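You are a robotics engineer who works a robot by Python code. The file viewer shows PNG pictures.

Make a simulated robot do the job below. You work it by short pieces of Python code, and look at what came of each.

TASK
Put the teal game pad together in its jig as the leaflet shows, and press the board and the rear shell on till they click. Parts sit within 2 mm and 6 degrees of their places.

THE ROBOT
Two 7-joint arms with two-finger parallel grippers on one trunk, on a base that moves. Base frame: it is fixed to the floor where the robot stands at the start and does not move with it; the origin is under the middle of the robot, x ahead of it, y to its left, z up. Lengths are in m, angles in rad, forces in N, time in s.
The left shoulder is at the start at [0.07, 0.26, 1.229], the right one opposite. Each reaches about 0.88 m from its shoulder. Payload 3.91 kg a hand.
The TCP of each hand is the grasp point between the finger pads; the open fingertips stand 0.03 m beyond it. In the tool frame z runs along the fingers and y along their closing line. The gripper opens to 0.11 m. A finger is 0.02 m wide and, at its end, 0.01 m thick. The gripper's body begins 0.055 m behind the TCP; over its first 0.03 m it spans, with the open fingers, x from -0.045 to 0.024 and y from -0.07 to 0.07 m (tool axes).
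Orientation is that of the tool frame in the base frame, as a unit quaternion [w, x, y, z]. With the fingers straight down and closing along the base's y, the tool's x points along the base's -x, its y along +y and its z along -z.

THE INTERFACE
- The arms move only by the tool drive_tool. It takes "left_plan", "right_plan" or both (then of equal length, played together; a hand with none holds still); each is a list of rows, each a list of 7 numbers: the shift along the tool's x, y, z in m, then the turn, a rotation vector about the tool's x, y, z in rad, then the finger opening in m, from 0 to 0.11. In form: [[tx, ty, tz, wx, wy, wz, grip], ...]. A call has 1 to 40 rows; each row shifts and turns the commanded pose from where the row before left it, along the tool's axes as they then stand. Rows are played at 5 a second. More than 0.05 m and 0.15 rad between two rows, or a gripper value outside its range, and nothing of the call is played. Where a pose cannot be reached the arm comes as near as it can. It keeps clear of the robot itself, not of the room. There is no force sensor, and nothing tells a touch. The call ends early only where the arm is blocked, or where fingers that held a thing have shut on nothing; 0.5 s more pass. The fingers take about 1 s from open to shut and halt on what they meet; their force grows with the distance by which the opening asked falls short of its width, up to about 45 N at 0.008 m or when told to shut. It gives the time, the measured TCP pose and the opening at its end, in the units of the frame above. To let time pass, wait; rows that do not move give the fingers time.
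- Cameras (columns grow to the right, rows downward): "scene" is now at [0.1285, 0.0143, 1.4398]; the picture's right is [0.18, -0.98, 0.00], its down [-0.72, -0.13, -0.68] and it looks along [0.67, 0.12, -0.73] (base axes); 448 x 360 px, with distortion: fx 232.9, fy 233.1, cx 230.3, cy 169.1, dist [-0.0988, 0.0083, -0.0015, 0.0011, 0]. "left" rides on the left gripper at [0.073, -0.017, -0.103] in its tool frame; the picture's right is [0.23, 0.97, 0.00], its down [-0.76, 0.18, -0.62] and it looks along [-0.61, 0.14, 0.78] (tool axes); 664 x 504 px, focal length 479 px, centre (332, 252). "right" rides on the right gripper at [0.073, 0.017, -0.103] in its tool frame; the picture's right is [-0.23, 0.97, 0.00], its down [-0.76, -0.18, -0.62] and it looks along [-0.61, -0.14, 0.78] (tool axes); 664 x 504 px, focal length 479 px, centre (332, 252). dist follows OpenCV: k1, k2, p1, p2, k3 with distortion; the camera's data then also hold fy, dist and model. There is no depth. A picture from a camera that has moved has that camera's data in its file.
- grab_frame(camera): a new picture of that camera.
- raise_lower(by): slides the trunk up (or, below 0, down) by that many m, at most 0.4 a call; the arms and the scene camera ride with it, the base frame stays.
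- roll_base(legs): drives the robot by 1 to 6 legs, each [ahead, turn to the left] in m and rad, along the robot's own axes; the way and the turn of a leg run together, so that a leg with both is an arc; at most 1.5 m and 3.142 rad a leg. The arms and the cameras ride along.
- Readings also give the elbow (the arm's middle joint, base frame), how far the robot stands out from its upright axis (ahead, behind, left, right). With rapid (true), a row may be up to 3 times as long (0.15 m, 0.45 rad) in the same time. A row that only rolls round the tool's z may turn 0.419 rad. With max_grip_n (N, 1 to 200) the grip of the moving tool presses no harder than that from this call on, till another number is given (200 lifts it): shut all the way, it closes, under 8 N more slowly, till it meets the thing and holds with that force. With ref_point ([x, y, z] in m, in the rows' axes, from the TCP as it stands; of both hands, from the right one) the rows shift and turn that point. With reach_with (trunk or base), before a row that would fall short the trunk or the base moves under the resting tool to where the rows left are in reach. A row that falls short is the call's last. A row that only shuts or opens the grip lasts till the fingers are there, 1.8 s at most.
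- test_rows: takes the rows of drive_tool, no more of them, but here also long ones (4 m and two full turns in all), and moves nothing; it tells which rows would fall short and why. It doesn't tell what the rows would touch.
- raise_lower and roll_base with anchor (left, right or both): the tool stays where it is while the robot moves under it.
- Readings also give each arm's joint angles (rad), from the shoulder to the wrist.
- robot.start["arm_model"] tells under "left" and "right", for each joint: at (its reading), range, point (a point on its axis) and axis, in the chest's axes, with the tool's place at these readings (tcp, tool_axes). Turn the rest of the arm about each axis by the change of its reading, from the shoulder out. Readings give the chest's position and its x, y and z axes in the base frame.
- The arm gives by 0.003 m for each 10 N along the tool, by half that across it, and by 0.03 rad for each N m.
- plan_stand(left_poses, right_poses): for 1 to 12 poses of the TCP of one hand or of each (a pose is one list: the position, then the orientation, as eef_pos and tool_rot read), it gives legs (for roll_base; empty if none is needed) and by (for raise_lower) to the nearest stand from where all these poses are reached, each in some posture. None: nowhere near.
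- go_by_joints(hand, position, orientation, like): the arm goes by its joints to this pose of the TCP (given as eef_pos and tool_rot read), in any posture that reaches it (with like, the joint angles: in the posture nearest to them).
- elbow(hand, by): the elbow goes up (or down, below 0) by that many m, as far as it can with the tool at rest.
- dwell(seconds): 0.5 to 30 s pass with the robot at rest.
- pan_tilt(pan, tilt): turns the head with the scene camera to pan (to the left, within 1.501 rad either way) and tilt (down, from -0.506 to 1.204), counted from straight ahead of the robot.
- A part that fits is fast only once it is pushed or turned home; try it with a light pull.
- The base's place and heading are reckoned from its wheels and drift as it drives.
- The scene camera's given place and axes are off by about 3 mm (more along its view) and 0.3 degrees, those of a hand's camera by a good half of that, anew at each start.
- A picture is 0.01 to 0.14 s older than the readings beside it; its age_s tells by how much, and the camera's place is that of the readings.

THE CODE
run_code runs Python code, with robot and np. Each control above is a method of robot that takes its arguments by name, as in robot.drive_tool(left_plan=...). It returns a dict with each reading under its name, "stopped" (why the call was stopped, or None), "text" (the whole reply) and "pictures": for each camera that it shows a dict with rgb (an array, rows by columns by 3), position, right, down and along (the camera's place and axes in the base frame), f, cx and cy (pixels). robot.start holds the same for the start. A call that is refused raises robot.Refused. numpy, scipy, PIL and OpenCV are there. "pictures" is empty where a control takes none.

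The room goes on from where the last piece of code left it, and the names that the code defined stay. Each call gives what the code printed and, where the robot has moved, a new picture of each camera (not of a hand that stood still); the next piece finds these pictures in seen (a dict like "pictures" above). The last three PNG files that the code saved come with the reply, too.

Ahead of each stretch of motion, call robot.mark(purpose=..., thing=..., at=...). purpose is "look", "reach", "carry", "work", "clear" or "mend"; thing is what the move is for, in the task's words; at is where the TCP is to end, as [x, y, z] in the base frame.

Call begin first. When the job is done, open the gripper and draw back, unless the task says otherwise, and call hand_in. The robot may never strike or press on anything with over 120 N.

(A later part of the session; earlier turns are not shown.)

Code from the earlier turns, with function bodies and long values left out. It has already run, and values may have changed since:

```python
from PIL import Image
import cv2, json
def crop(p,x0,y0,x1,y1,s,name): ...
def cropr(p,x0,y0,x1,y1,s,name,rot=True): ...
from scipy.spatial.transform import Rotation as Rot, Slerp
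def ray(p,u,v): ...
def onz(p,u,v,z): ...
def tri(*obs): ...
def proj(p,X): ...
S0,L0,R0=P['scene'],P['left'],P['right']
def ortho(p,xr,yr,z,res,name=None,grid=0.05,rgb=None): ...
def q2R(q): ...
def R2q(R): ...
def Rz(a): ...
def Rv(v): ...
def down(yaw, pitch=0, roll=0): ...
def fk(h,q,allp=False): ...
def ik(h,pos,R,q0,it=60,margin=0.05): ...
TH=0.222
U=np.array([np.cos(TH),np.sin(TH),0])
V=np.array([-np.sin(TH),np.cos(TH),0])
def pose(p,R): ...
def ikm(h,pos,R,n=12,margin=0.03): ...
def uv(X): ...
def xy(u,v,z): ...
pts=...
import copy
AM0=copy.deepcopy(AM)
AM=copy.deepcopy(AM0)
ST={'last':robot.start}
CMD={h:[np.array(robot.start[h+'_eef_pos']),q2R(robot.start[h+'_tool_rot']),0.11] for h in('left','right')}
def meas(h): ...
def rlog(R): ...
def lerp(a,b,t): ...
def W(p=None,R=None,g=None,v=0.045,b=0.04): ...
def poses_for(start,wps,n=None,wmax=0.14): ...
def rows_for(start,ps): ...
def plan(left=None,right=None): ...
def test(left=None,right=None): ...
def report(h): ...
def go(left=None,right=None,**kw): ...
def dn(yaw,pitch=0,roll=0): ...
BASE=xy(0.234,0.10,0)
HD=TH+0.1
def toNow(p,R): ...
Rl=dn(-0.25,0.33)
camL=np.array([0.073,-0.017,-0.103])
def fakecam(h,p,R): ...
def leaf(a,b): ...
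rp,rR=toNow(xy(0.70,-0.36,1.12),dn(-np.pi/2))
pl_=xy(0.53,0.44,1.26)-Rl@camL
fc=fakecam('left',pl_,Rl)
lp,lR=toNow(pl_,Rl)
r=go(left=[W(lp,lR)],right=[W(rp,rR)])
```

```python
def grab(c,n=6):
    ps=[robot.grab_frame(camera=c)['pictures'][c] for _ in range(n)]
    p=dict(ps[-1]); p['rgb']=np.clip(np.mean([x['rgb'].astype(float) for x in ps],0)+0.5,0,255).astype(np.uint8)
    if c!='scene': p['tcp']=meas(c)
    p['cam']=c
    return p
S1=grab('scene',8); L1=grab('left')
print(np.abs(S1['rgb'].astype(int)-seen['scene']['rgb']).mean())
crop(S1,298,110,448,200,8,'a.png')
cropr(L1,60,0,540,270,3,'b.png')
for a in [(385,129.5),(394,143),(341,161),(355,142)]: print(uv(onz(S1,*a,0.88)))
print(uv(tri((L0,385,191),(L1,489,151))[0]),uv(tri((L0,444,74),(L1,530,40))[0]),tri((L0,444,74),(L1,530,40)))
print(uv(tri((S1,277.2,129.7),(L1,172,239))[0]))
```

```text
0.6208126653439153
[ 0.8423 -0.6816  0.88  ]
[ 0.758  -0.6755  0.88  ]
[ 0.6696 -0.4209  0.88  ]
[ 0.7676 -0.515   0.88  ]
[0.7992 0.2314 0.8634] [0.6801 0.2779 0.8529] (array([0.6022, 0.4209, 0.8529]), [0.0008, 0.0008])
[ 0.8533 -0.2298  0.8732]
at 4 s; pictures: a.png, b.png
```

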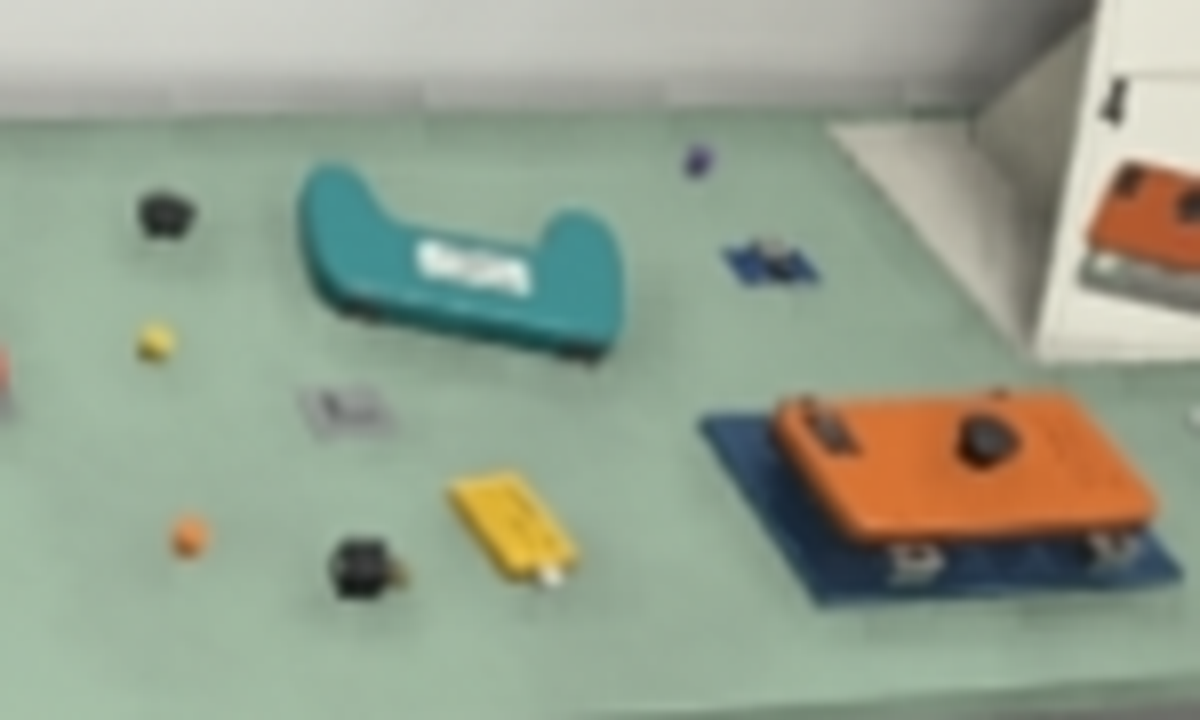

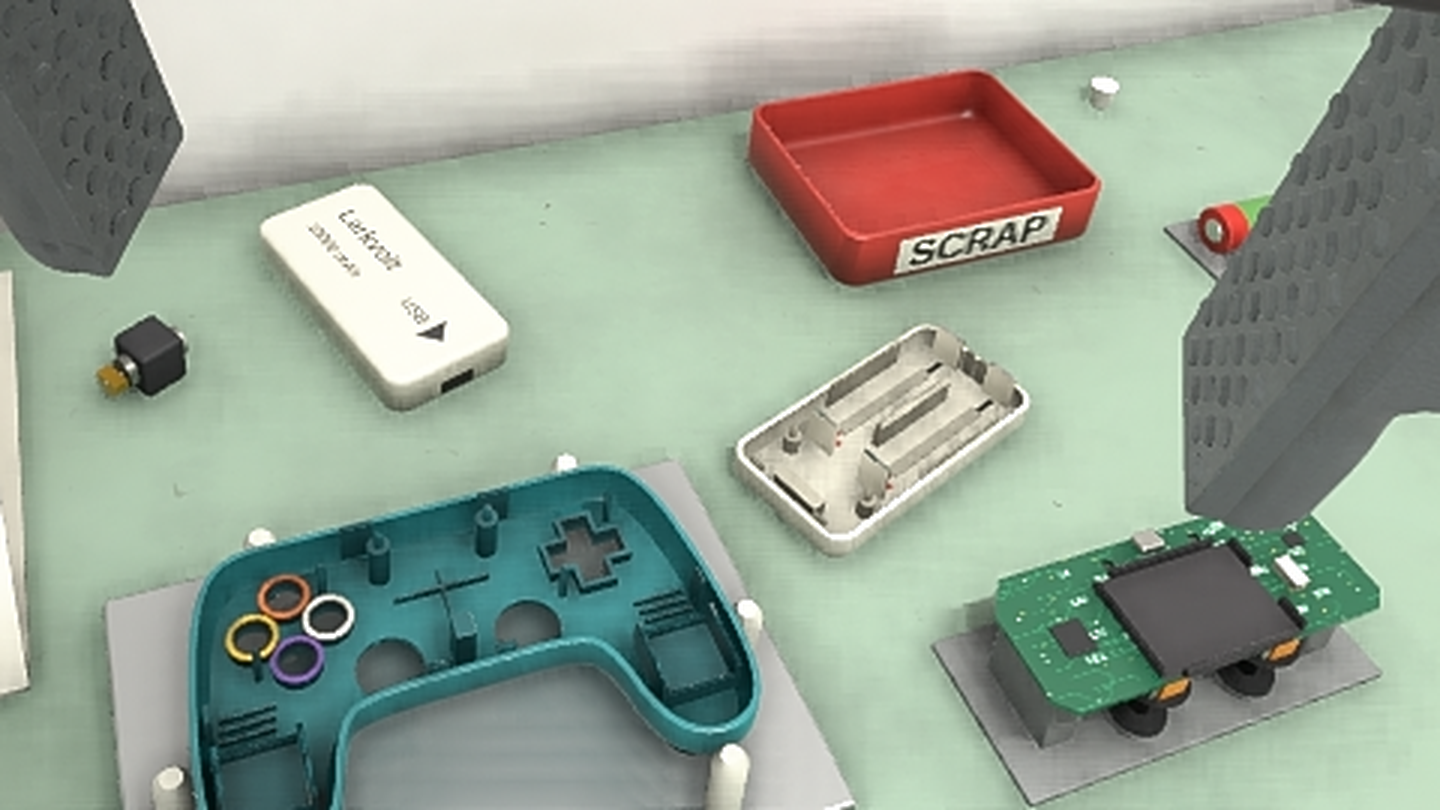

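```python
import time
for h in AM: AM[h]['range'][6]=[-20,20]
SEEDS=[[2.37,0.46,-1.63,2.28,-1.28,0.73,0],[2.1,0.43,-2.3,1.63,-1.05,0.42,0],[1.6,0.23,-2.08,0.81,-1.2,0.36,0],[2.4,1.06,-2.4,1.9,-1.4,0.2,0],[1.7,-0.3,-1.7,1.4,-1.4,0.2,0]]
def feas(h,pos,R,m=0.04):
    for s in SEEDS:
        q,e=ik(h,pos,R,s,it=30,margin=m)
        if e<1e-3: return q
    return None
t0=time.time()
for dz in (-0.39,-0.33,-0.25,-0.19):
    print('dz',dz)
    for az in (-1.3,-1.1,-0.9,-0.6,0,0.4,0.6,0.7,0.8):
        s=''
        for rr in (0.22,0.24,0.26,0.28,0.3,0.34,0.4,0.5,0.54,0.56,0.58,0.6,0.62,0.64):
            s+=' %.2f'%rr if feas('right',np.array([0.07+rr*np.cos(az),-0.26+rr*np.sin(az),dz]),down(az+np.pi)) is not None else '  -- '
        print('  %5.2f'%az,s)
    if time.time()-t0>100: break
AM=copy.deepcopy(AM0); print(time.time()-t0)
```

```text
dz -0.39
  -1.30  0.22 0.24 0.26 0.28 0.30 0.34 0.40 0.50 0.54 0.56 0.58 0.60 0.62 0.64
  -1.10  0.22 0.24 0.26 0.28 0.30 0.34 0.40 0.50 0.54 0.56 0.58 0.60 0.62 0.64
  -0.90  0.22 0.24 0.26 0.28 0.30 0.34 0.40 0.50 0.54 0.56 0.58 0.60 0.62 0.64
  -0.60  0.22 0.24 0.26 0.28 0.30 0.34 0.40 0.50 0.54 0.56 0.58 0.60 0.62  -- 
   0.00  0.22 0.24 0.26 0.28 0.30 0.34 0.40 0.50 0.54 0.56 0.58 0.60 0.62  -- 
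   0.40  0.22 0.24 0.26 0.28 0.30 0.34 0.40 0.50 0.54 0.56 0.58 0.60 0.62  -- 
   0.60  0.22 0.24 0.26 0.28 0.30 0.34 0.40 0.50 0.54 0.56 0.58  --   --   -- 
   0.70  0.22 0.24 0.26 0.28 0.30 0.34 0.40 0.50 0.54 0.56  --   --   --   -- 
   0.80  0.22 0.24 0.26 0.28 0.30 0.34 0.40 0.50 0.54  --   --   --   --   -- 
dz -0.33
  -1.30   --   --  0.26 0.28 0.30 0.34 0.40 0.50 0.54 0.56 0.58 0.60 0.62 0.64
  -1.10   --   --   --  0.28 0.30 0.34 0.40 0.50 0.54 0.56 0.58 0.60 0.62 0.64
  -0.90   --   --   --  0.28 0.30 0.34 0.40 0.50 0.54 0.56 0.58 0.60 0.62 0.64
  -0.60   --   --   --  0.28 0.30 0.34 0.40 0.50 0.54 0.56 0.58 0.60 0.62  -- 
   0.00   --   --  0.26 0.28 0.30 0.34 0.40 0.50 0.54 0.56 0.58 0.60 0.62  -- 
   0.40   --   --  0.26 0.28 0.30 0.34 0.40 0.50 0.54 0.56 0.58 0.60 0.62  -- 
   0.60   --   --  0.26 0.28 0.30 0.34 0.40 0.50 0.54 0.56 0.58 0.60  --   -- 
   0.70   --   --  0.26 0.28 0.30 0.34 0.40 0.50 0.54 0.56  --   --   --   -- 
   0.80   --   --  0.26 0.28 0.30 0.34 0.40 0.50 0.54  --   --   --   --   -- 
dz -0.25
  -1.30   --   --   --   --  0.30 0.34 0.40 0.50 0.54 0.56 0.58 0.60 0.62 0.64
  -1.10   --   --   --   --  0.30 0.34 0.40 0.50 0.54 0.56  --  0.60 0.62  -- 
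  -0.90   --   --   --   --  0.30  --  0.40 0.50 0.54 0.56 0.58 0.60 0.62  -- 
  -0.60   --   --   --   --  0.30 0.34 0.40 0.50 0.54 0.56 0.58 0.60 0.62  -- 
   0.00   --   --   --   --  0.30 0.34 0.40 0.50 0.54 0.56 0.58 0.60 0.62 0.64
   0.40   --   --   --   --  0.30 0.34 0.40 0.50 0.54 0.56 0.58 0.60 0.62 0.64
   0.60   --   --   --   --  0.30 0.34 0.40 0.50 0.54 0.56 0.58 0.60  --   -- 
   0.70   --   --   --   --  0.30 0.34 0.40 0.50 0.54 0.56 0.58  --   --   -- 
   0.80   --   --   --   --  0.30 0.34 0.40 0.50 0.54  --   --   --   --   -- 
dz -0.19
  -1.30   --   --   --   --  0.30  --  0.40 0.50 0.54 0.56 0.58 0.60 0.62 0.64
  -1.10   --   --   --   --   --   --   --  0.50 0.54  --   --   --   --   -- 
  -0.90   --   --   --   --   --   --   --   --   --   --   --  0.60  --   -- 
  -0.60   --   --   --   --  0.30 0.34 0.40 0.50 0.54 0.56 0.58 0.60 0.62  -- 
   0.00   --   --   --   --  0.30 0.34 0.40 0.50 0.54 0.56 0.58 0.60 0.62  -- 
   0.40   --   --   --   --  0.30 0.34 0.40 0.50 0.54 0.56 0.58 0.60 0.62 0.64
   0.60   --   --   --   --  0.30 0.34 0.40 0.50 0.54 0.56 0.58 0.60  --   -- 
   0.70   --   --   --   --  0.30 0.34 0.40 0.50 0.54 0.56 0.58  --   --   -- 
   0.80   --   --   --   --  0.30 0.34 0.40 0.50 0.54  --   --   --   --   -- 
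6.903718709945679
at 4 s; pictures: none, as the robot has not moved
```

```python
def mark(purpose,thing,at): robot.mark(purpose=purpose,thing=thing,at=[float(x) for x in at])
mark('reach','buttons of the game pad',xy(0.783,-0.354,1.12))
r=robot.roll_base(legs=[[0.085,0.0],[0.143,0.547]]); ST['last']=r; print(r['text'])
mark('look','parts of the game pad',r['right_eef_pos'])
r=robot.pan_tilt(pan=-0.40,tilt=0.95); ST['last']=r; print(r['text'])
for h in CMD: print(h,uv(meas(h)[0]))
```

```text
t: 6.6
left_eef_pos: [0.4473, 0.5071, 1.1868]
left_tool_rot: [0.163, -0.092, 0.982, 0.013]
left_gripper_width: 0.1101
left_joint angles: [2.552, 0.86, -2.049, 2.327, -1.199, 0.356, 2.688]
left_elbow: [0.1494, 0.609, 1.443]
right_eef_pos: [0.8402, -0.1808, 1.1188]
right_tool_rot: [-0.001, 0.538, 0.843, -0.001]
right_gripper_width: 0.1099
right_joint angles: [2.628, 1.068, -2.524, 1.904, -1.464, 0.424, -2.41]
right_elbow: [0.6853, -0.3655, 1.3897]
trunk travel left (down, up): [-0.739, 0.201]
robot x, y, heading: [0.2235, 0.0372, 0.539]
stands out: [0.489, 0.284, 0.606, 0.665]
chest position: [0.2252, 0.0392, 1.2283]
chest axes: [[0.8597, 0.5108, -0.0008], [-0.5108, 0.8597, -0.0005], [0.0004, 0.0008, 1.0]]
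head pan, tilt: [0.18, 0.822]
t: 8.0
left_eef_pos: [0.4467, 0.5067, 1.1861]
left_tool_rot: [0.163, -0.092, 0.982, 0.014]
left_gripper_width: 0.1101
left_joint angles: [2.552, 0.86, -2.049, 2.327, -1.199, 0.356, 2.688]
left_elbow: [0.1519, 0.6138, 1.4436]
right_eef_pos: [0.8404, -0.1812, 1.1191]
right_tool_rot: [-0.001, 0.538, 0.843, 0.0]
right_gripper_width: 0.1099
right_joint angles: [2.628, 1.068, -2.524, 1.904, -1.464, 0.424, -2.41]
right_elbow: [0.6853, -0.3655, 1.3897]
trunk travel left (down, up): [-0.739, 0.201]
robot x, y, heading: [0.2234, 0.0372, 0.539]
stands out: [0.488, 0.284, 0.606, 0.665]
chest position: [0.2242, 0.0375, 1.2294]
chest axes: [[0.8596, 0.5109, -0.0001], [-0.5109, 0.8596, 0.0001], [0.0001, -0.0001, 1.0]]
head pan, tilt: [-0.4, 0.949]
left [0.5473 0.3959 1.1861]
right [ 0.7799 -0.3618  1.1191]
at 8 s; pictures: scene, right, left
```

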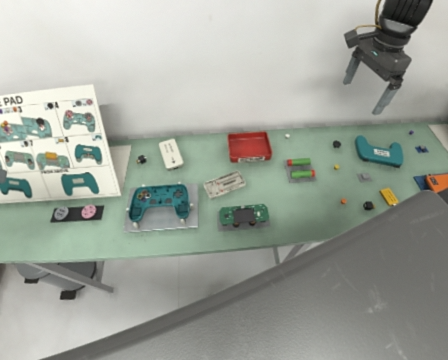

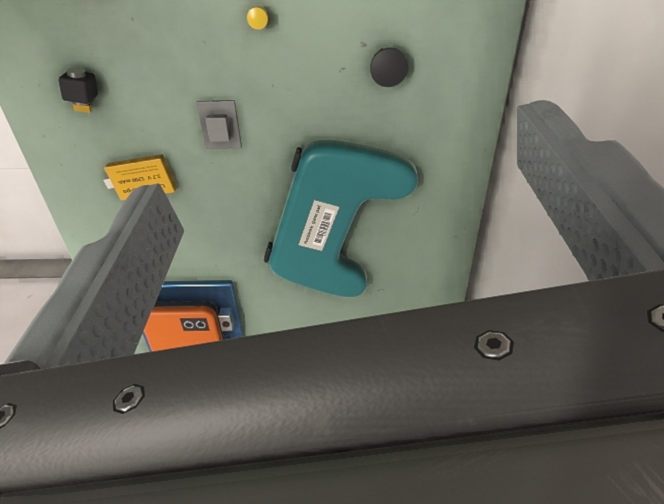

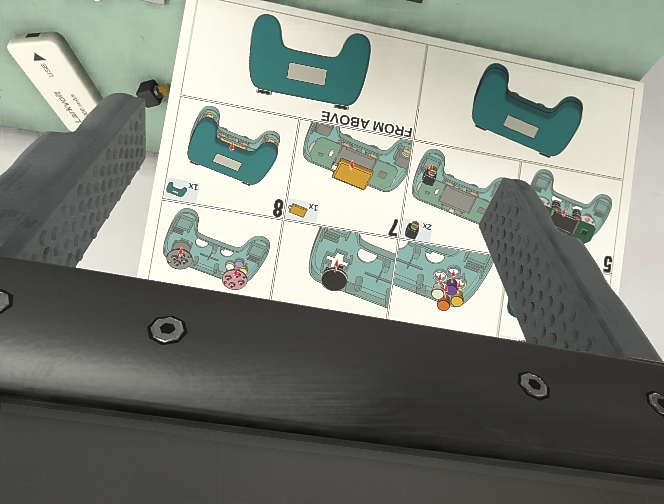

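```python
# carry the commanded poses over to the new stand
cp=np.array(r['chest position']); ca=np.array(r['chest axes']).T
for h in CMD:
    CMD[h][0]=ca@(CMD[h][0]-np.array([0.0008,0,1.2297]))+cp; CMD[h][1]=Rot.from_matrix(ca@CMD[h][1]).as_matrix(); report(h)
S2=grab('scene');L2=grab('left');R2=grab('right')
cropr(L2,150,190,510,330,4.4,'a.png')
cropr(L2,280,105,630,260,4.5,'b.png')
crop(R2,30,0,540,320,3,'c.png')
```

```text
left uvz [0.5473 0.3959 1.1861] err mm [1.2  0.46 0.2 ] rot err [-0.0025  0.0012  0.0002] g 0.1101 q [2.552, 0.86, -2.049, 2.327, -1.199, 0.356, 2.688]
right uvz [ 0.7799 -0.3618  1.1191] err mm [ 0.56  1.62 -0.51] rot err [ 0.0013  0.0013 -0.0015] g 0.1099 q [2.628, 1.068, -2.524, 1.904, -1.464, 0.424, -2.41]
at 8 s; pictures: a.png, b.png, c.png
```

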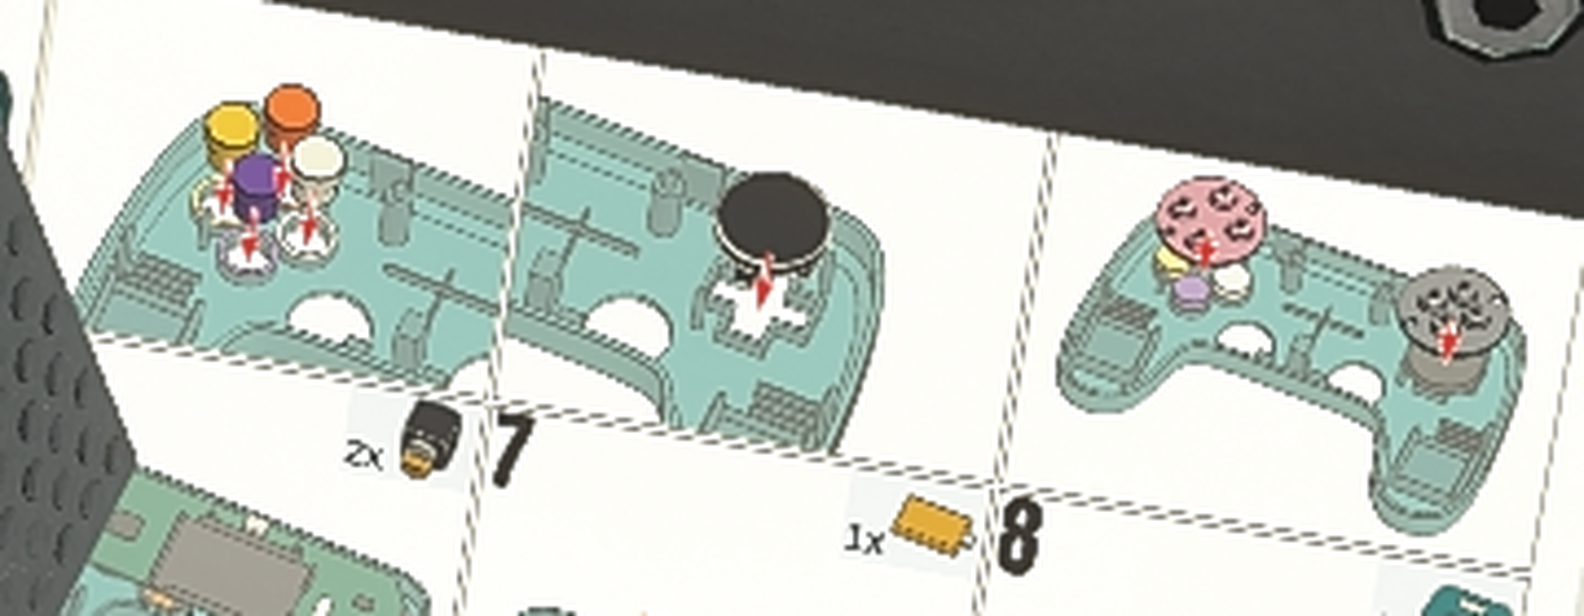

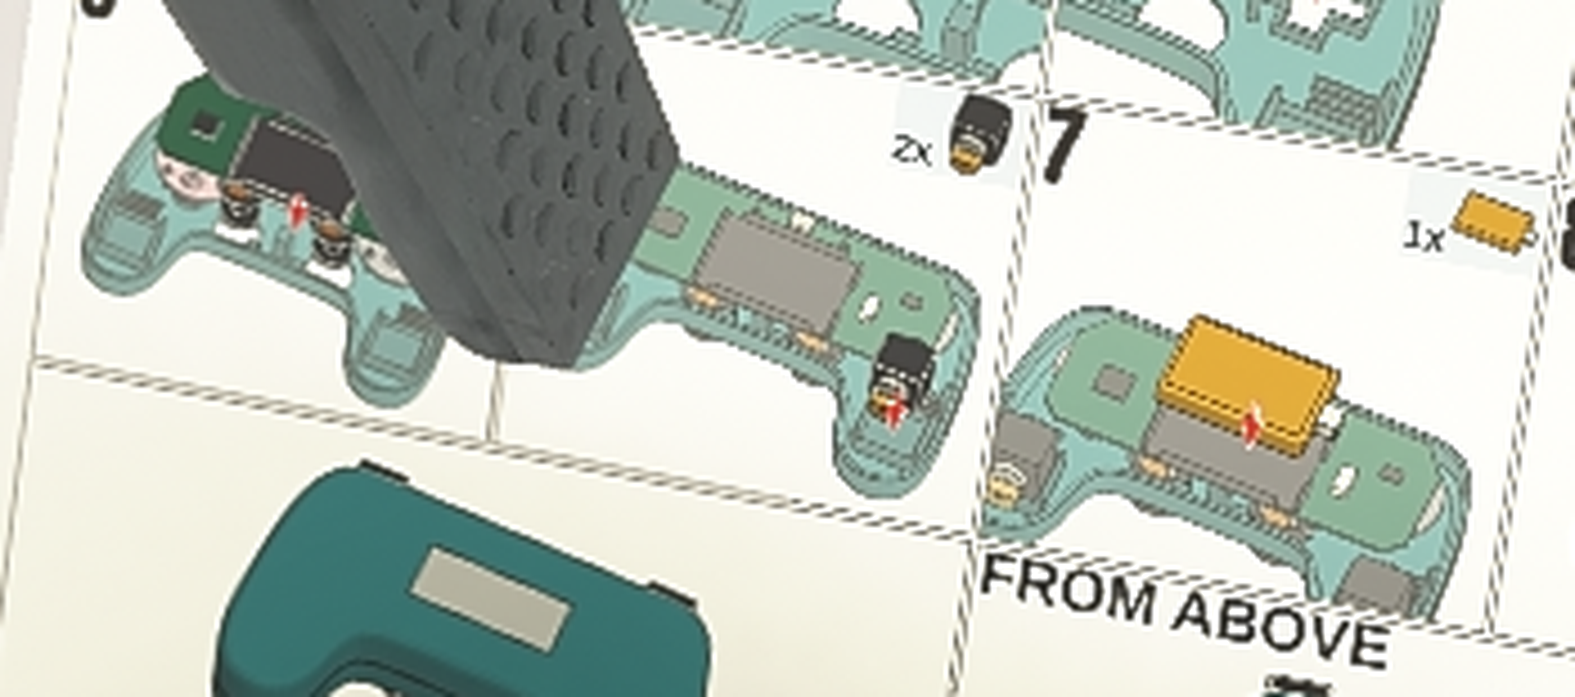

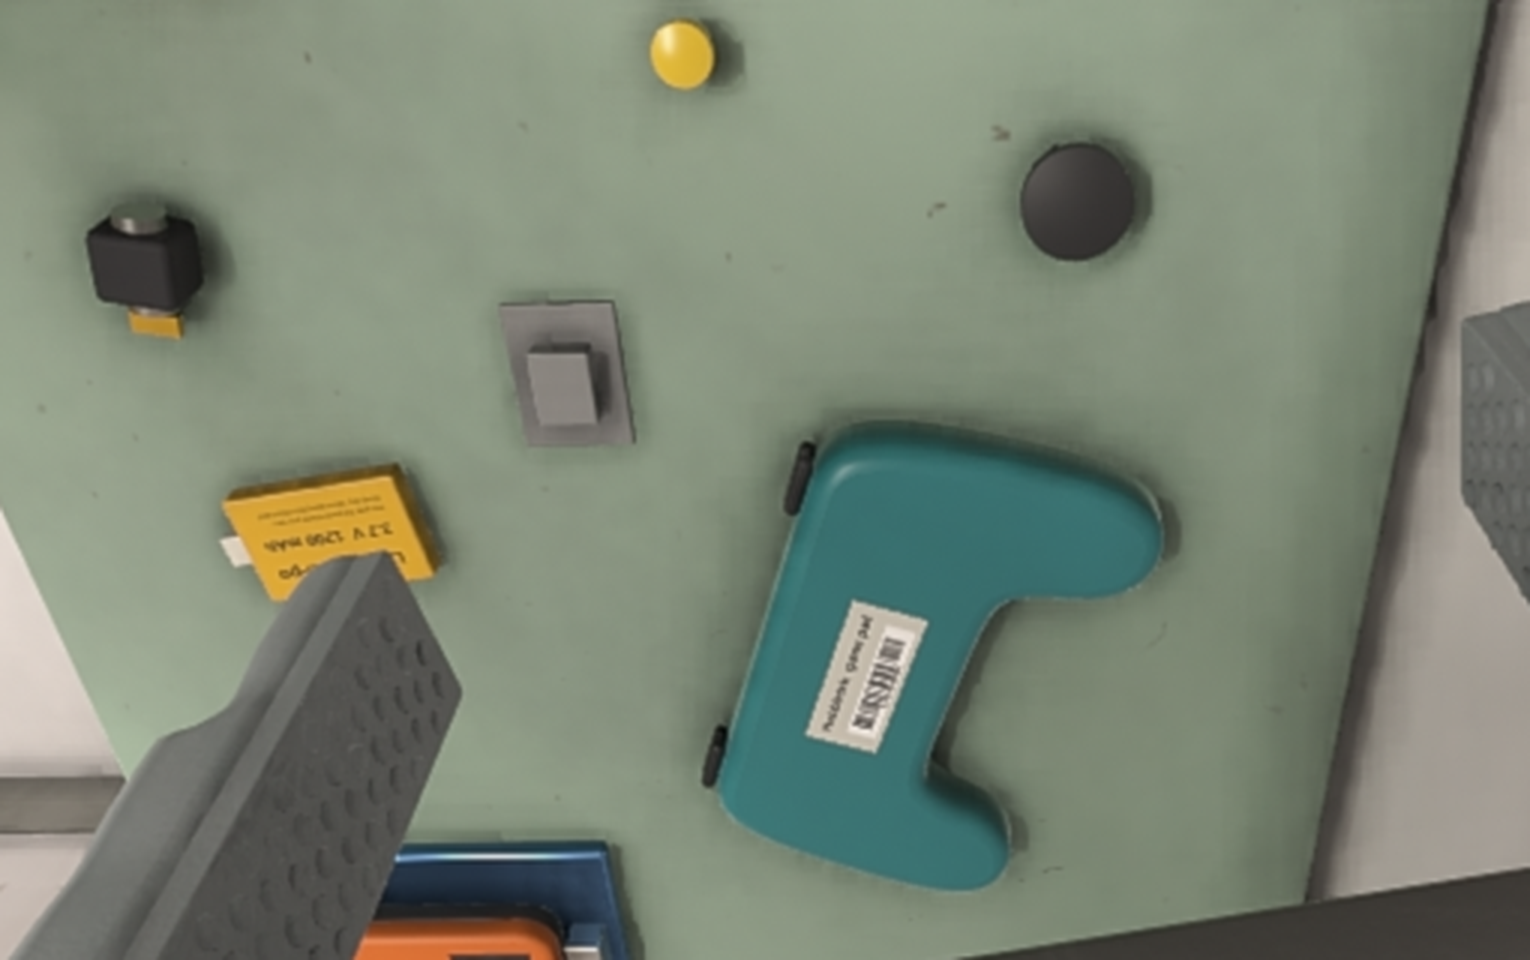

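```python
from scipy import ndimage as ndi, optimize as opt
def sample(img,pts):
    return np.stack([ndi.map_coordinates(img[...,c],[pts[...,1],pts[...,0]],order=1,mode='nearest') for c in range(img.shape[2])],-1)
def edges(p,X,T,k=2.5,thr=6,col=None):
    # X: 3D points, T: 3D tangents; finds the strongest edge along the picture normal
    if 'fl' not in p: p['fl']=ndi.gaussian_filter(p['rgb'].astype(float),(0.5,0.5,0))
    a=proj(p,X); t=proj(p,X+T*1e-4)-a; t/=np.linalg.norm(t,axis=1)[:,None]+1e-12; n=np.c_[-t[:,1],t[:,0]]
    s=np.arange(-k,k+1e-6,0.1); Q=a[:,None]+s[None,:,None]*n[:,None]
    d=sample(p['fl'],Q+0.7*n[:,None])-sample(p['fl'],Q-0.7*n[:,None])
    g=np.linalg.norm(d,axis=2) if col is None else np.maximum(d@(np.array(col)/np.linalg.norm(col)),0)
    g=ndi.gaussian_filter1d(g,2,axis=1,mode='nearest')
    i=g.argmax(1); gm=g.max(1)
    ok=(gm>thr)&(i>0)&(i<len(s)-1)&(a[:,0]>2)&(a[:,0]<p['rgb'].shape[1]-3)&(a[:,1]>2)&(a[:,1]<p['rgb'].shape[0]-3)
    return a+s[i][:,None]*n,n,ok
def circ(c,r,n=60,a0=0,a1=2*np.pi):
    a=np.linspace(a0,a1,n,endpoint=False); e=np.outer(np.cos(a),U)+np.outer(np.sin(a),V); t=-np.outer(np.sin(a),U)+np.outer(np.cos(a),V)
    return xy(*c)+r*e,t
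def fit(fun,x0,pics,free=None,ks=(3,2,1.5),thr=6,col=None,mask=None,verbose=True):
    x=np.array(x0,float); free=list(range(len(x))) if free is None else list(free)
    for k in ks:
        E=[]
        for j,p in enumerate(pics):
            X,T=fun(x,j); e,n,ok=edges(p,X,T,k,thr,col)
            if mask: ok&=mask(j,e)
            E.append((e,n,ok))
        def res(y):
            z=x.copy(); z[free]=y
            return np.concatenate([((proj(p,fun(z,j)[0])-E[j][0])*E[j][1]).sum(1)[E[j][2]] for j,p in enumerate(pics)])
        s=opt.least_squares(res,x[free],loss='cauchy',f_scale=0.3,x_scale=1e-3); x[free]=s.x
    if verbose: print('fit',np.round(x*1000,2),'n',len(s.fun),'mad px %.2f'%np.median(np.abs(s.fun)))
    return x
def fitc(pics,c,r,free=None,arcs=None,**kw):
    return fit(lambda x,j:circ(x[:3],x[3],60,*(arcs[j] if arcs else (0,2*np.pi))),list(c)+[r],pics,free,**kw)
def view(p,box,s,name=None,curves=(),rot=False,grid=0):
    x0,y0,x1,y1=[int(v) for v in box]
    im=np.array(Image.fromarray(p['rgb']).crop((x0,y0,x1,y1)).resize((int((x1-x0)*s),int((y1-y0)*s)),Image.BICUBIC))
    cols=[(255,0,0),(0,0,255),(255,0,255),(0,255,0),(255,128,0),(0,255,255)]
    for i,X in enumerate(curves):
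        if isinstance(X,tuple): X=X[0]
        for a in np.atleast_2d(proj(p,X)):
            q=((a-[x0,y0]+0.5)*s-0.5)
            if np.all(np.abs(q)<1e4): cv2.circle(im,(int(q[0]*16),int(q[1]*16)),20,cols[i%6],-1,cv2.LINE_AA,4)
    if rot: im=np.ascontiguousarray(im[::-1,::-1])
    if grid:
        for x in range((x0//grid+1)*grid,x1,grid):
            c=int((x-x0+0.5)*s); c=im.shape[1]-1-c if rot else c; im[:12,c]=(255,0,0); im[::int(grid*s/2),c]=(255,0,0); cv2.putText(im,str(x),(c+2,22),0,0.45,(255,0,0),1)
        for y in range((y0//grid+1)*grid,y1,grid):
            c=int((y-y0+0.5)*s); c=im.shape[0]-1-c if rot else c; im[c,:12]=(255,0,0); im[c,::int(grid*s/2)]=(255,0,0); cv2.putText(im,str(y),(14,c+4),0,0.45,(255,0,0),1)
    if name: Image.fromarray(im).save(name)
    return im
def around(p,c,h,w=None): a=proj(p,xy(*c)); w=w or h; return (a[0]-w,a[1]-h,a[0]+w,a[1]+h)
def side(ims,name):
    H=max(i.shape[0] for i in ims); Image.fromarray(np.hstack([np.pad(i,((0,H-i.shape[0]),(0,4),(0,0))) for i in ims])).save(name)
def b0(x,y): return (L0,440-x/5-0.5,120-y/5-0.5)
def b1(x,y): return (L1,540-x/3-0.5,270-y/3-0.5)
for k,a,b in [('yel',(311,297),(252,636)),('ora',(378,230),(284,596)),('whi',(441,296),(329,616)),('pur',(374,366),(297,658)),('holeL',(523,425),(390,665)),('holeR',(776,425),(528,625)),('jigL',(117,104),(105,601)),('jigR',(1155,99),(674,460)),('postL',(546,187),(378,535)),('pin',(441,204),(323,567)),('pin2',(301,350),(257,655)),('jpinL',(357,107),(260,535)),('blk',(653,408),(461,618))]:
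    X,e=tri(b0(*a),b1(*b)); print(k,uv(X),e)
c=uv(onz(R2,257,17.5,0.872)); print(c); fitc([R2],c,0.0075,free=[0,1,3])
side([view(L1,(410,25,480,95),10,rot=True),view(R0,(340,262,370,292),14,rot=True),view(L1,(160,227,185,252),14,rot=True)],'a.png')
```

```text
yel [0.6606 0.2134 0.8779] [0.001, 0.001]
ora [0.6722 0.2025 0.877 ] [0.0009, 0.0009]
whi [0.6608 0.191  0.8778] [0.0008, 0.0008]
pur [0.6493 0.2022 0.8782] [0.001, 0.001]
holeL [0.6406 0.1769 0.8761] [0.0009, 0.0009]
holeR [0.6405 0.1349 0.8777] [0.0009, 0.0009]
jigL [0.7024 0.2544 0.8557] [0.0009, 0.0009]
jigR [0.7052 0.0581 0.8544] [0.0015, 0.0015]
postL [0.6748 0.1731 0.8915] [0.0007, 0.0007]
pin [0.6743 0.1907 0.8837] [0.0002, 0.0002]
pin2 [0.6502 0.2136 0.8836] [0.0005, 0.0005]
jpinL [0.6915 0.2066 0.8834] [0.0007, 0.0007]
blk [0.6397 0.156  0.8909] [0.001, 0.001]
[ 0.7288 -0.3658  0.872 ]
fit [ 728.73 -366.22  872.      6.89] n 60 mad px 0.11
at 8 s; pictures: a.png
```

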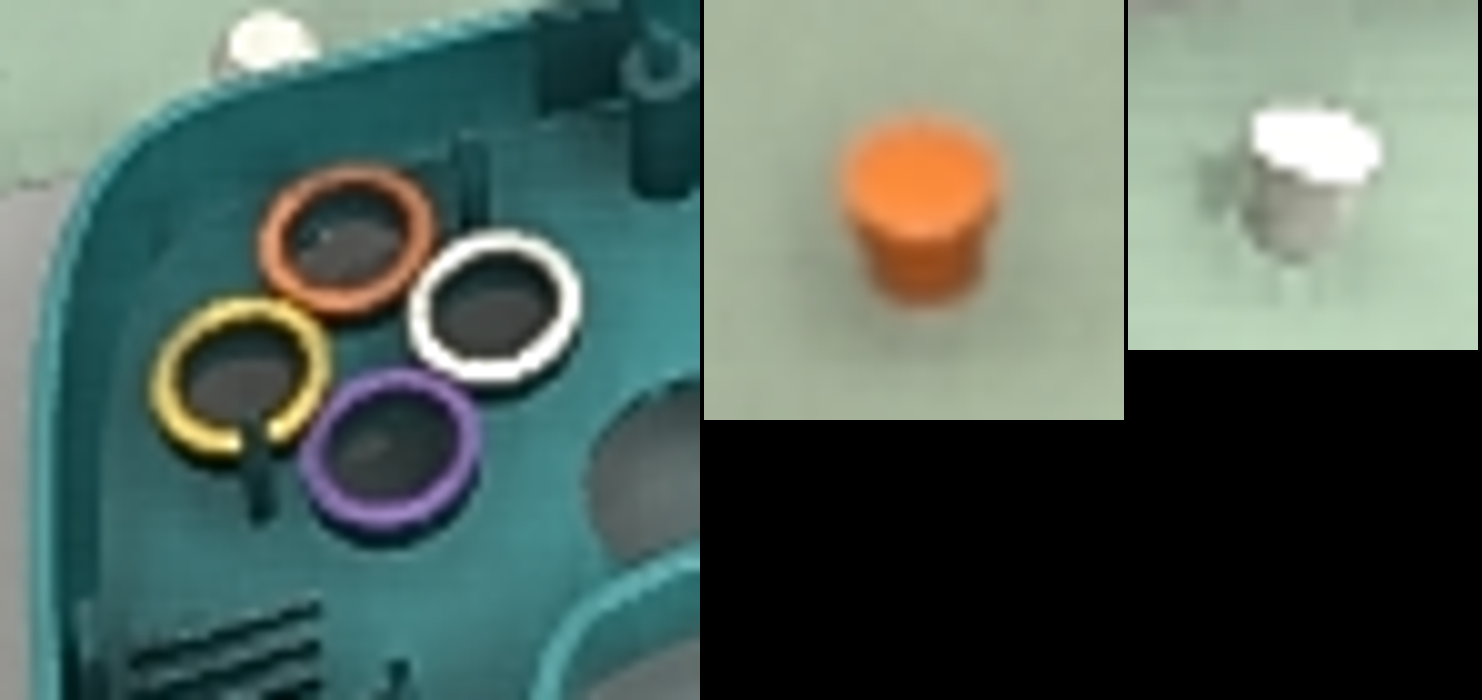

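```python
Rl=dn(-1.39,0.55); pl_=xy(0.56,0.49,1.03)-Rl@camL; print(uv(pl_),proj(fakecam('left',pl_,Rl),np.array([xy(0.66,0.2,0.878),xy(0.66,0.11,0.878),xy(0.59,0.22,0.878)])))
ya=xy(0.729,-0.366,0.965)
L=[W(pl_,Rl)];Rr=[W(ya,dn(-np.pi/2),0.04)]
ps,pl=plan(L,Rr); t=robot.test_rows(**pl)['text']; print(t)
if 'every row' in t:
    mark('reach','yellow button',ya); go(L,Rr)
    R3=grab('right');L3=grab('left');S3=grab('scene')
```

```text
[0.5976 0.3789 0.9803] [[339.9017 204.2399]
 [301.0627 242.7889]
 [249.5256 162.9001]]
every row is in reach
t 11.0 rows 12
left uvz [0.5995 0.3779 0.981 ] err mm [ 1.92 -1.01  0.65] rot err [-0.0012  0.0001  0.0011] g 0.1101 q [1.885, 0.911, -2.133, 1.944, -0.766, 0.41, 0.97]
right uvz [ 0.729  -0.3653  0.9633] err mm [-0.04  0.73 -1.7 ] rot err [-0.0009  0.0044  0.0006] g 0.0392 q [2.25, 1.292, -2.421, 2.124, -1.321, 0.054, -2.065]
at 11 s; pictures: scene, right, left
```

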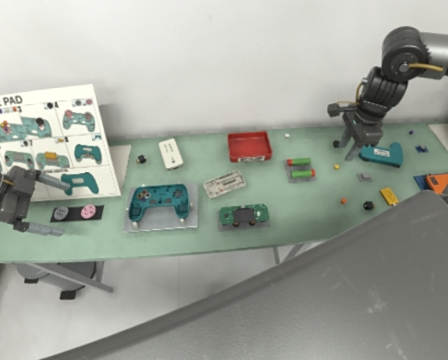

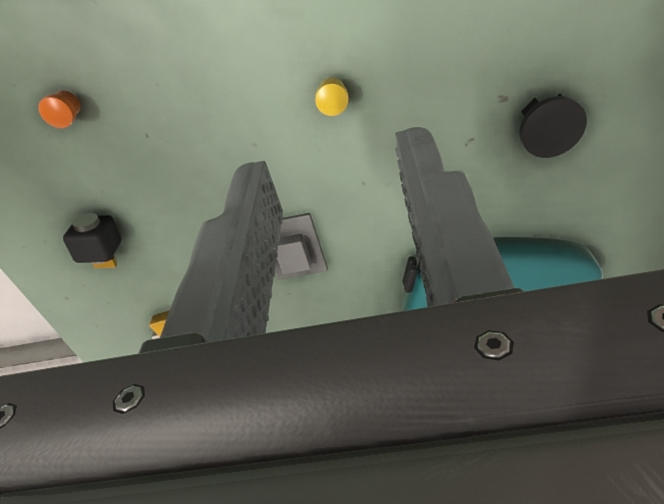

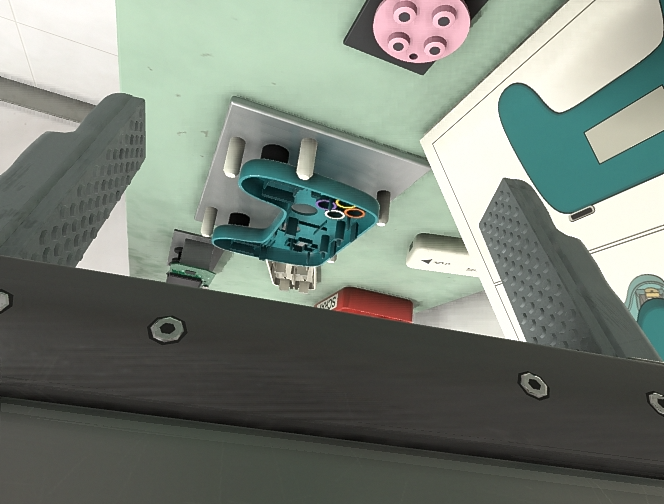

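```python
for k,a,b in [('speck1',(363.3,44),(502.5,98.5)),('speck2',(341.7,69.3),(469,141.5)),('speck3',(132,18.8),(146.5,135)),('platec',(234.2,99.7),(311,213)),('platec2',(241.2,147.5),(327,270)),('dpad',(388.8,67),(553,126)),('yel',(257,17.8),(331.5,98))]:
    X,e=tri((R2,*a),(R3,*b)); print(k,uv(X),e)
def tool(p,pts): P_,R_,g=p['tcp']; return P_+np.atleast_2d(pts)@R_.T
def tips(p,z=0.03,hw=0.01):
    g=p['tcp'][2]/2
    return tool(p,[[x,s*y,z] for s in(-1,1) for x,y in [(hw,g),(0,g),(-hw,g),(hw,g+0.01)]])
view(R3,(200,60,480,260),5,'a.png',[tips(R3)],grid=20)
view(L3,(180,80,440,300),5,'b.png',rot=True,grid=20)
side([view(R3,(30,80,100,140),8,grid=10),view(R3,(505,80,600,170),8,grid=10)],'c.png')
P_,R_,g=R3['tcp']; print(R_.T@(R3['position']-P_),R_.T@R3['along']); P_,R_,g=R2['tcp']; print(R_.T@(R2['position']-P_),R_.T@R2['along'])
```

```text
speck1 [ 0.8018 -0.3876  0.8584] [0.0001, 0.0001]
speck2 [ 0.7862 -0.4053  0.8584] [0.0001, 0.0001]
speck3 [ 0.6383 -0.3685  0.8568] [0.0, 0.0]
platec [ 0.7034 -0.426   0.8613] [0.0004, 0.0004]
platec2 [ 0.7026 -0.4669  0.86  ] [0.0001, 0.0001]
dpad [ 0.8203 -0.4007  0.869 ] [0.0004, 0.0004]
yel [ 0.7285 -0.3668  0.8681] [0.0003, 0.0003]
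[ 0.0724  0.018  -0.1047] [-0.6069 -0.1435  0.7817]
[ 0.0706  0.0161 -0.1048] [-0.6066 -0.1407  0.7825]
at 11 s; pictures: a.png, b.png, c.png
```

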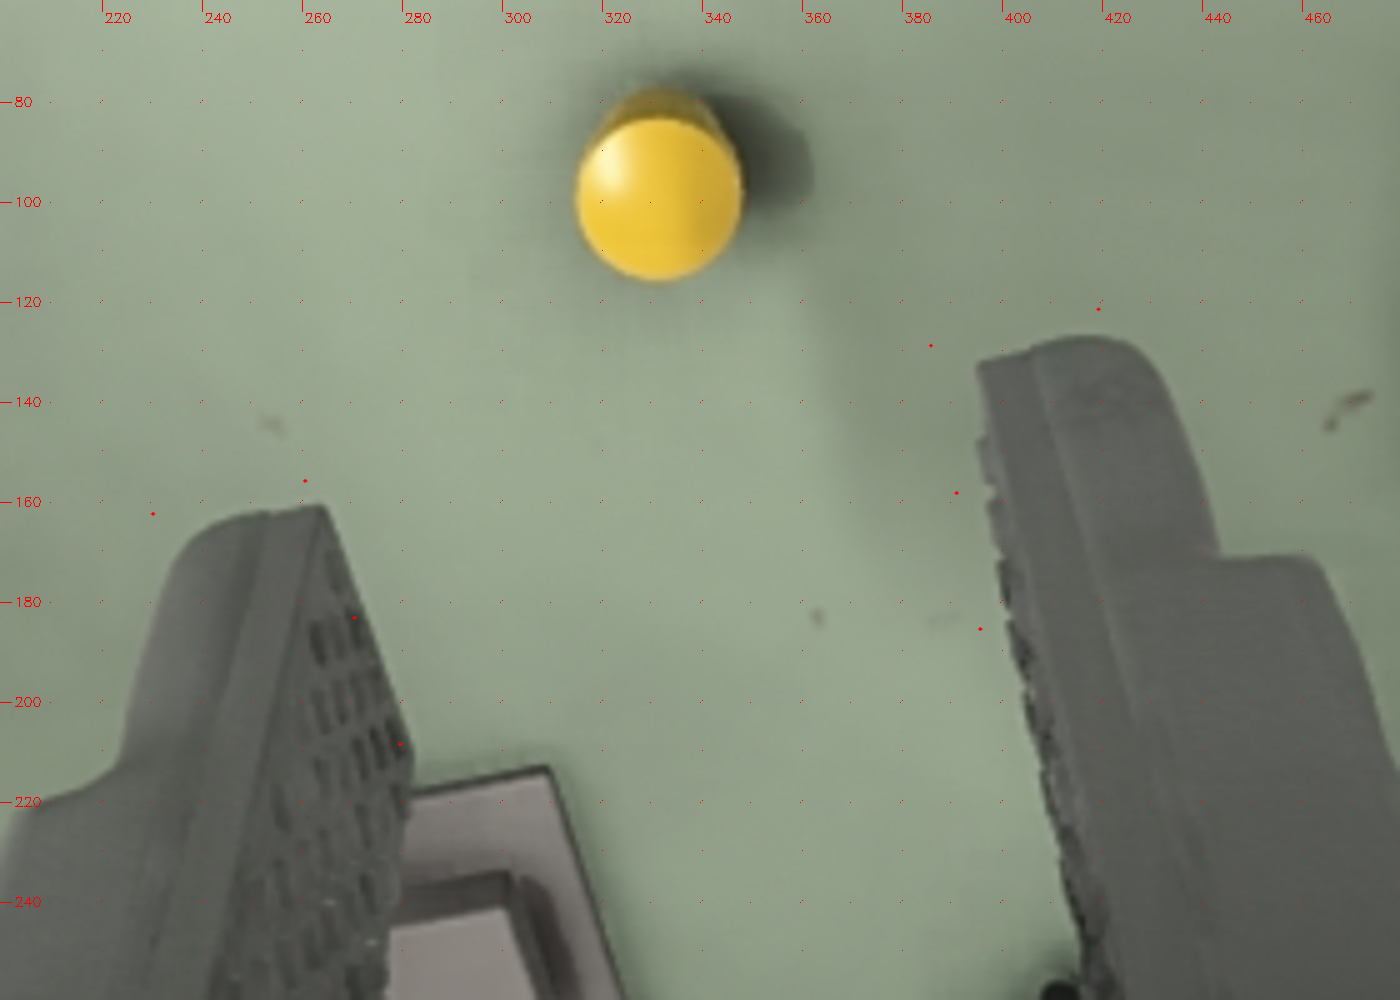

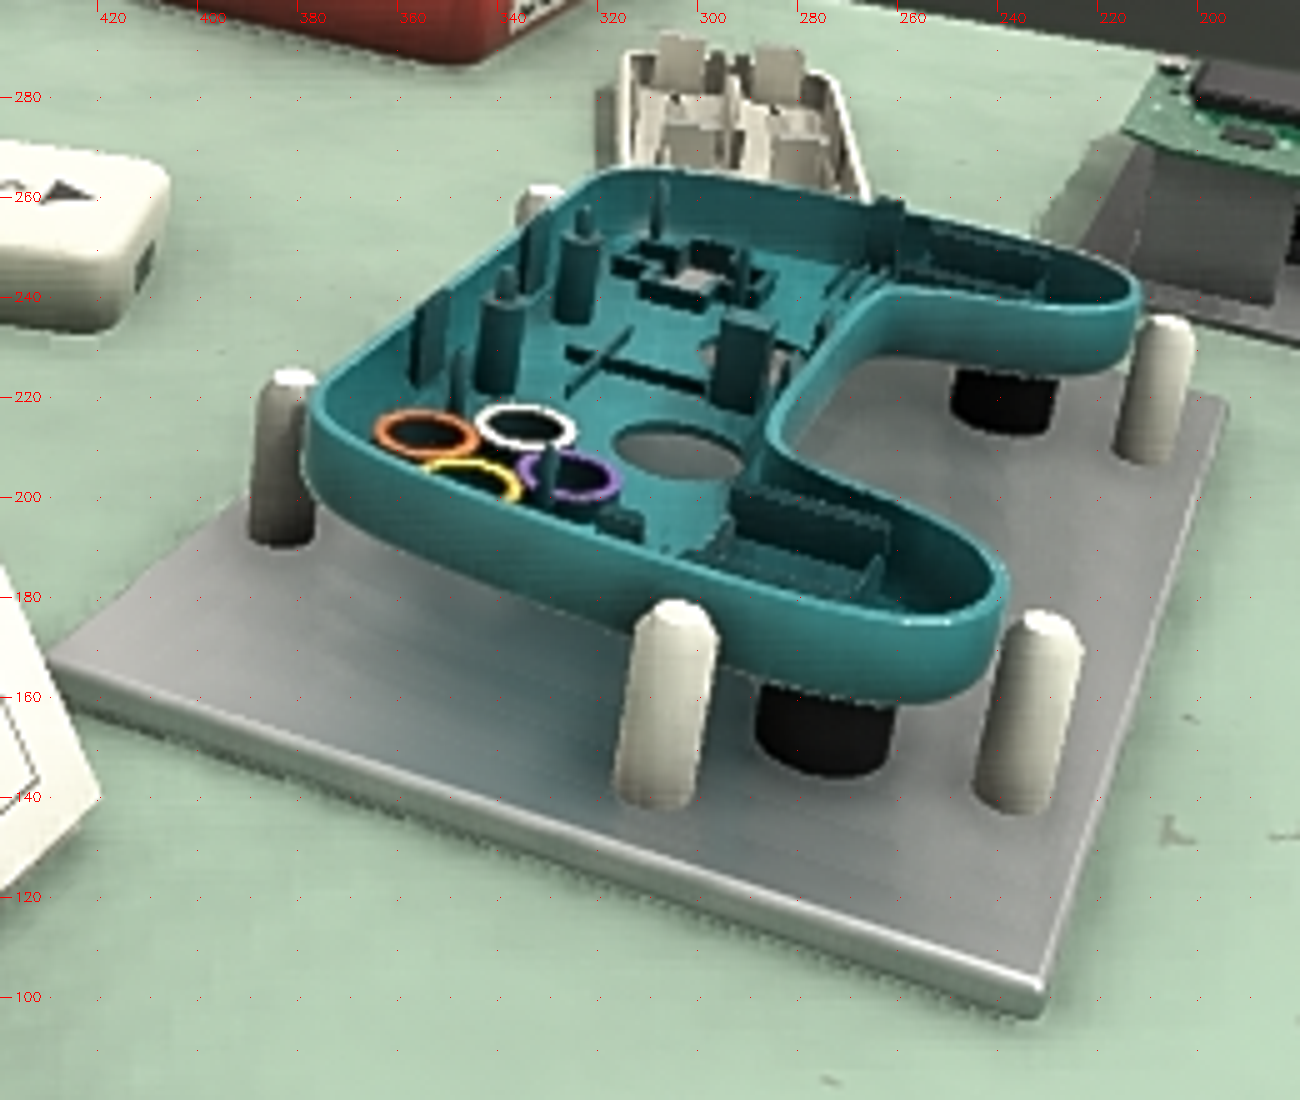

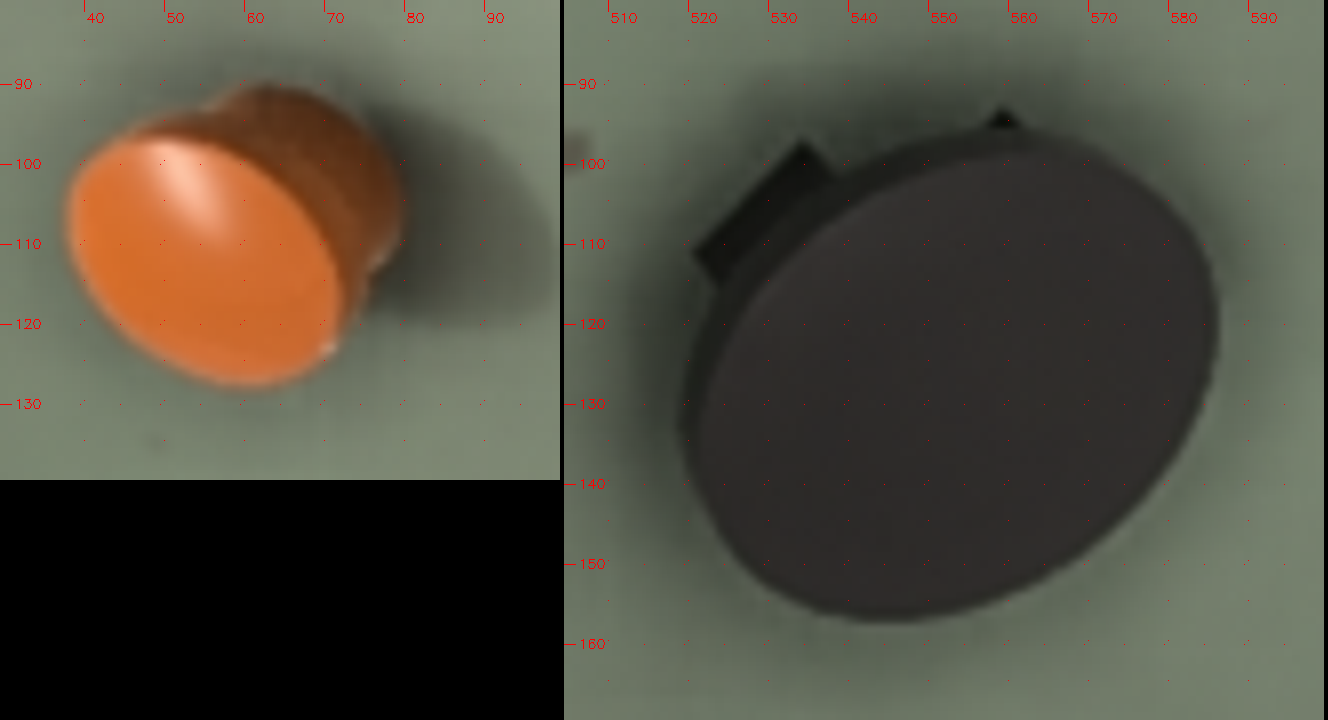

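```python
side([view(R2,(145,172,195,242),10,grid=5),view(R2,(505,92,545,176),10,grid=5),view(R3,(252,150,292,222),10,grid=5)],'a.png')
side([view(L3,(120,85,160,175),10,grid=5),view(L3,(470,168,520,240),10,grid=5),view(R3,(385,120,425,190),10,grid=5)],'b.png')
for p in (L1,L2,L3):
    P_,R_,g=p['tcp']; print(R_.T@(p['position']-P_),R_.T@p['along'],R_.T@p['right'])
for h,p in (('left',L3),('right',R3)):
    r=ST['last']; cp=np.array(r['chest position']); ca=np.array(r['chest axes']).T
    a,b=fk(h,r[h+'_joint angles']); a=ca@a+cp;b=ca@b
    print(h,'fk',b.T@(p['position']-a),b.T@p['along'],'cmd',CMD[h][1].T@(p['position']-CMD[h][0]),CMD[h][1].T@p['along'], p['position'],seen[h]['position'],r['pictures'].get(h,{}).get('position'))
```

```text
[ 0.0726 -0.0166 -0.1033] [-0.6059  0.1429  0.7826] [ 0.2284  0.9736 -0.001 ]
[ 0.0723 -0.0163 -0.1024] [-0.6079  0.1439  0.7809] [ 0.2289  0.9735 -0.0011]
[ 0.0737 -0.0178 -0.1025] [-0.6063  0.1433  0.7823] [ 0.228   0.9737 -0.0017]
left fk [ 0.0716 -0.0165 -0.1034] [-0.6061  0.1416  0.7828] cmd [ 0.0723 -0.0162 -0.1022] [-0.6071  0.1442  0.7816] [0.4395 0.6007 1.0297] [0.4395 0.6007 1.0297] None
right fk [ 0.0715  0.0184 -0.1049] [-0.6078 -0.1421  0.7812] cmd [ 0.0733  0.0184 -0.1029] [-0.6077 -0.1466  0.7805] [ 0.7935 -0.121   1.0679] [ 0.7935 -0.121   1.0679] None
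at 11 s; pictures: a.png, b.png
```

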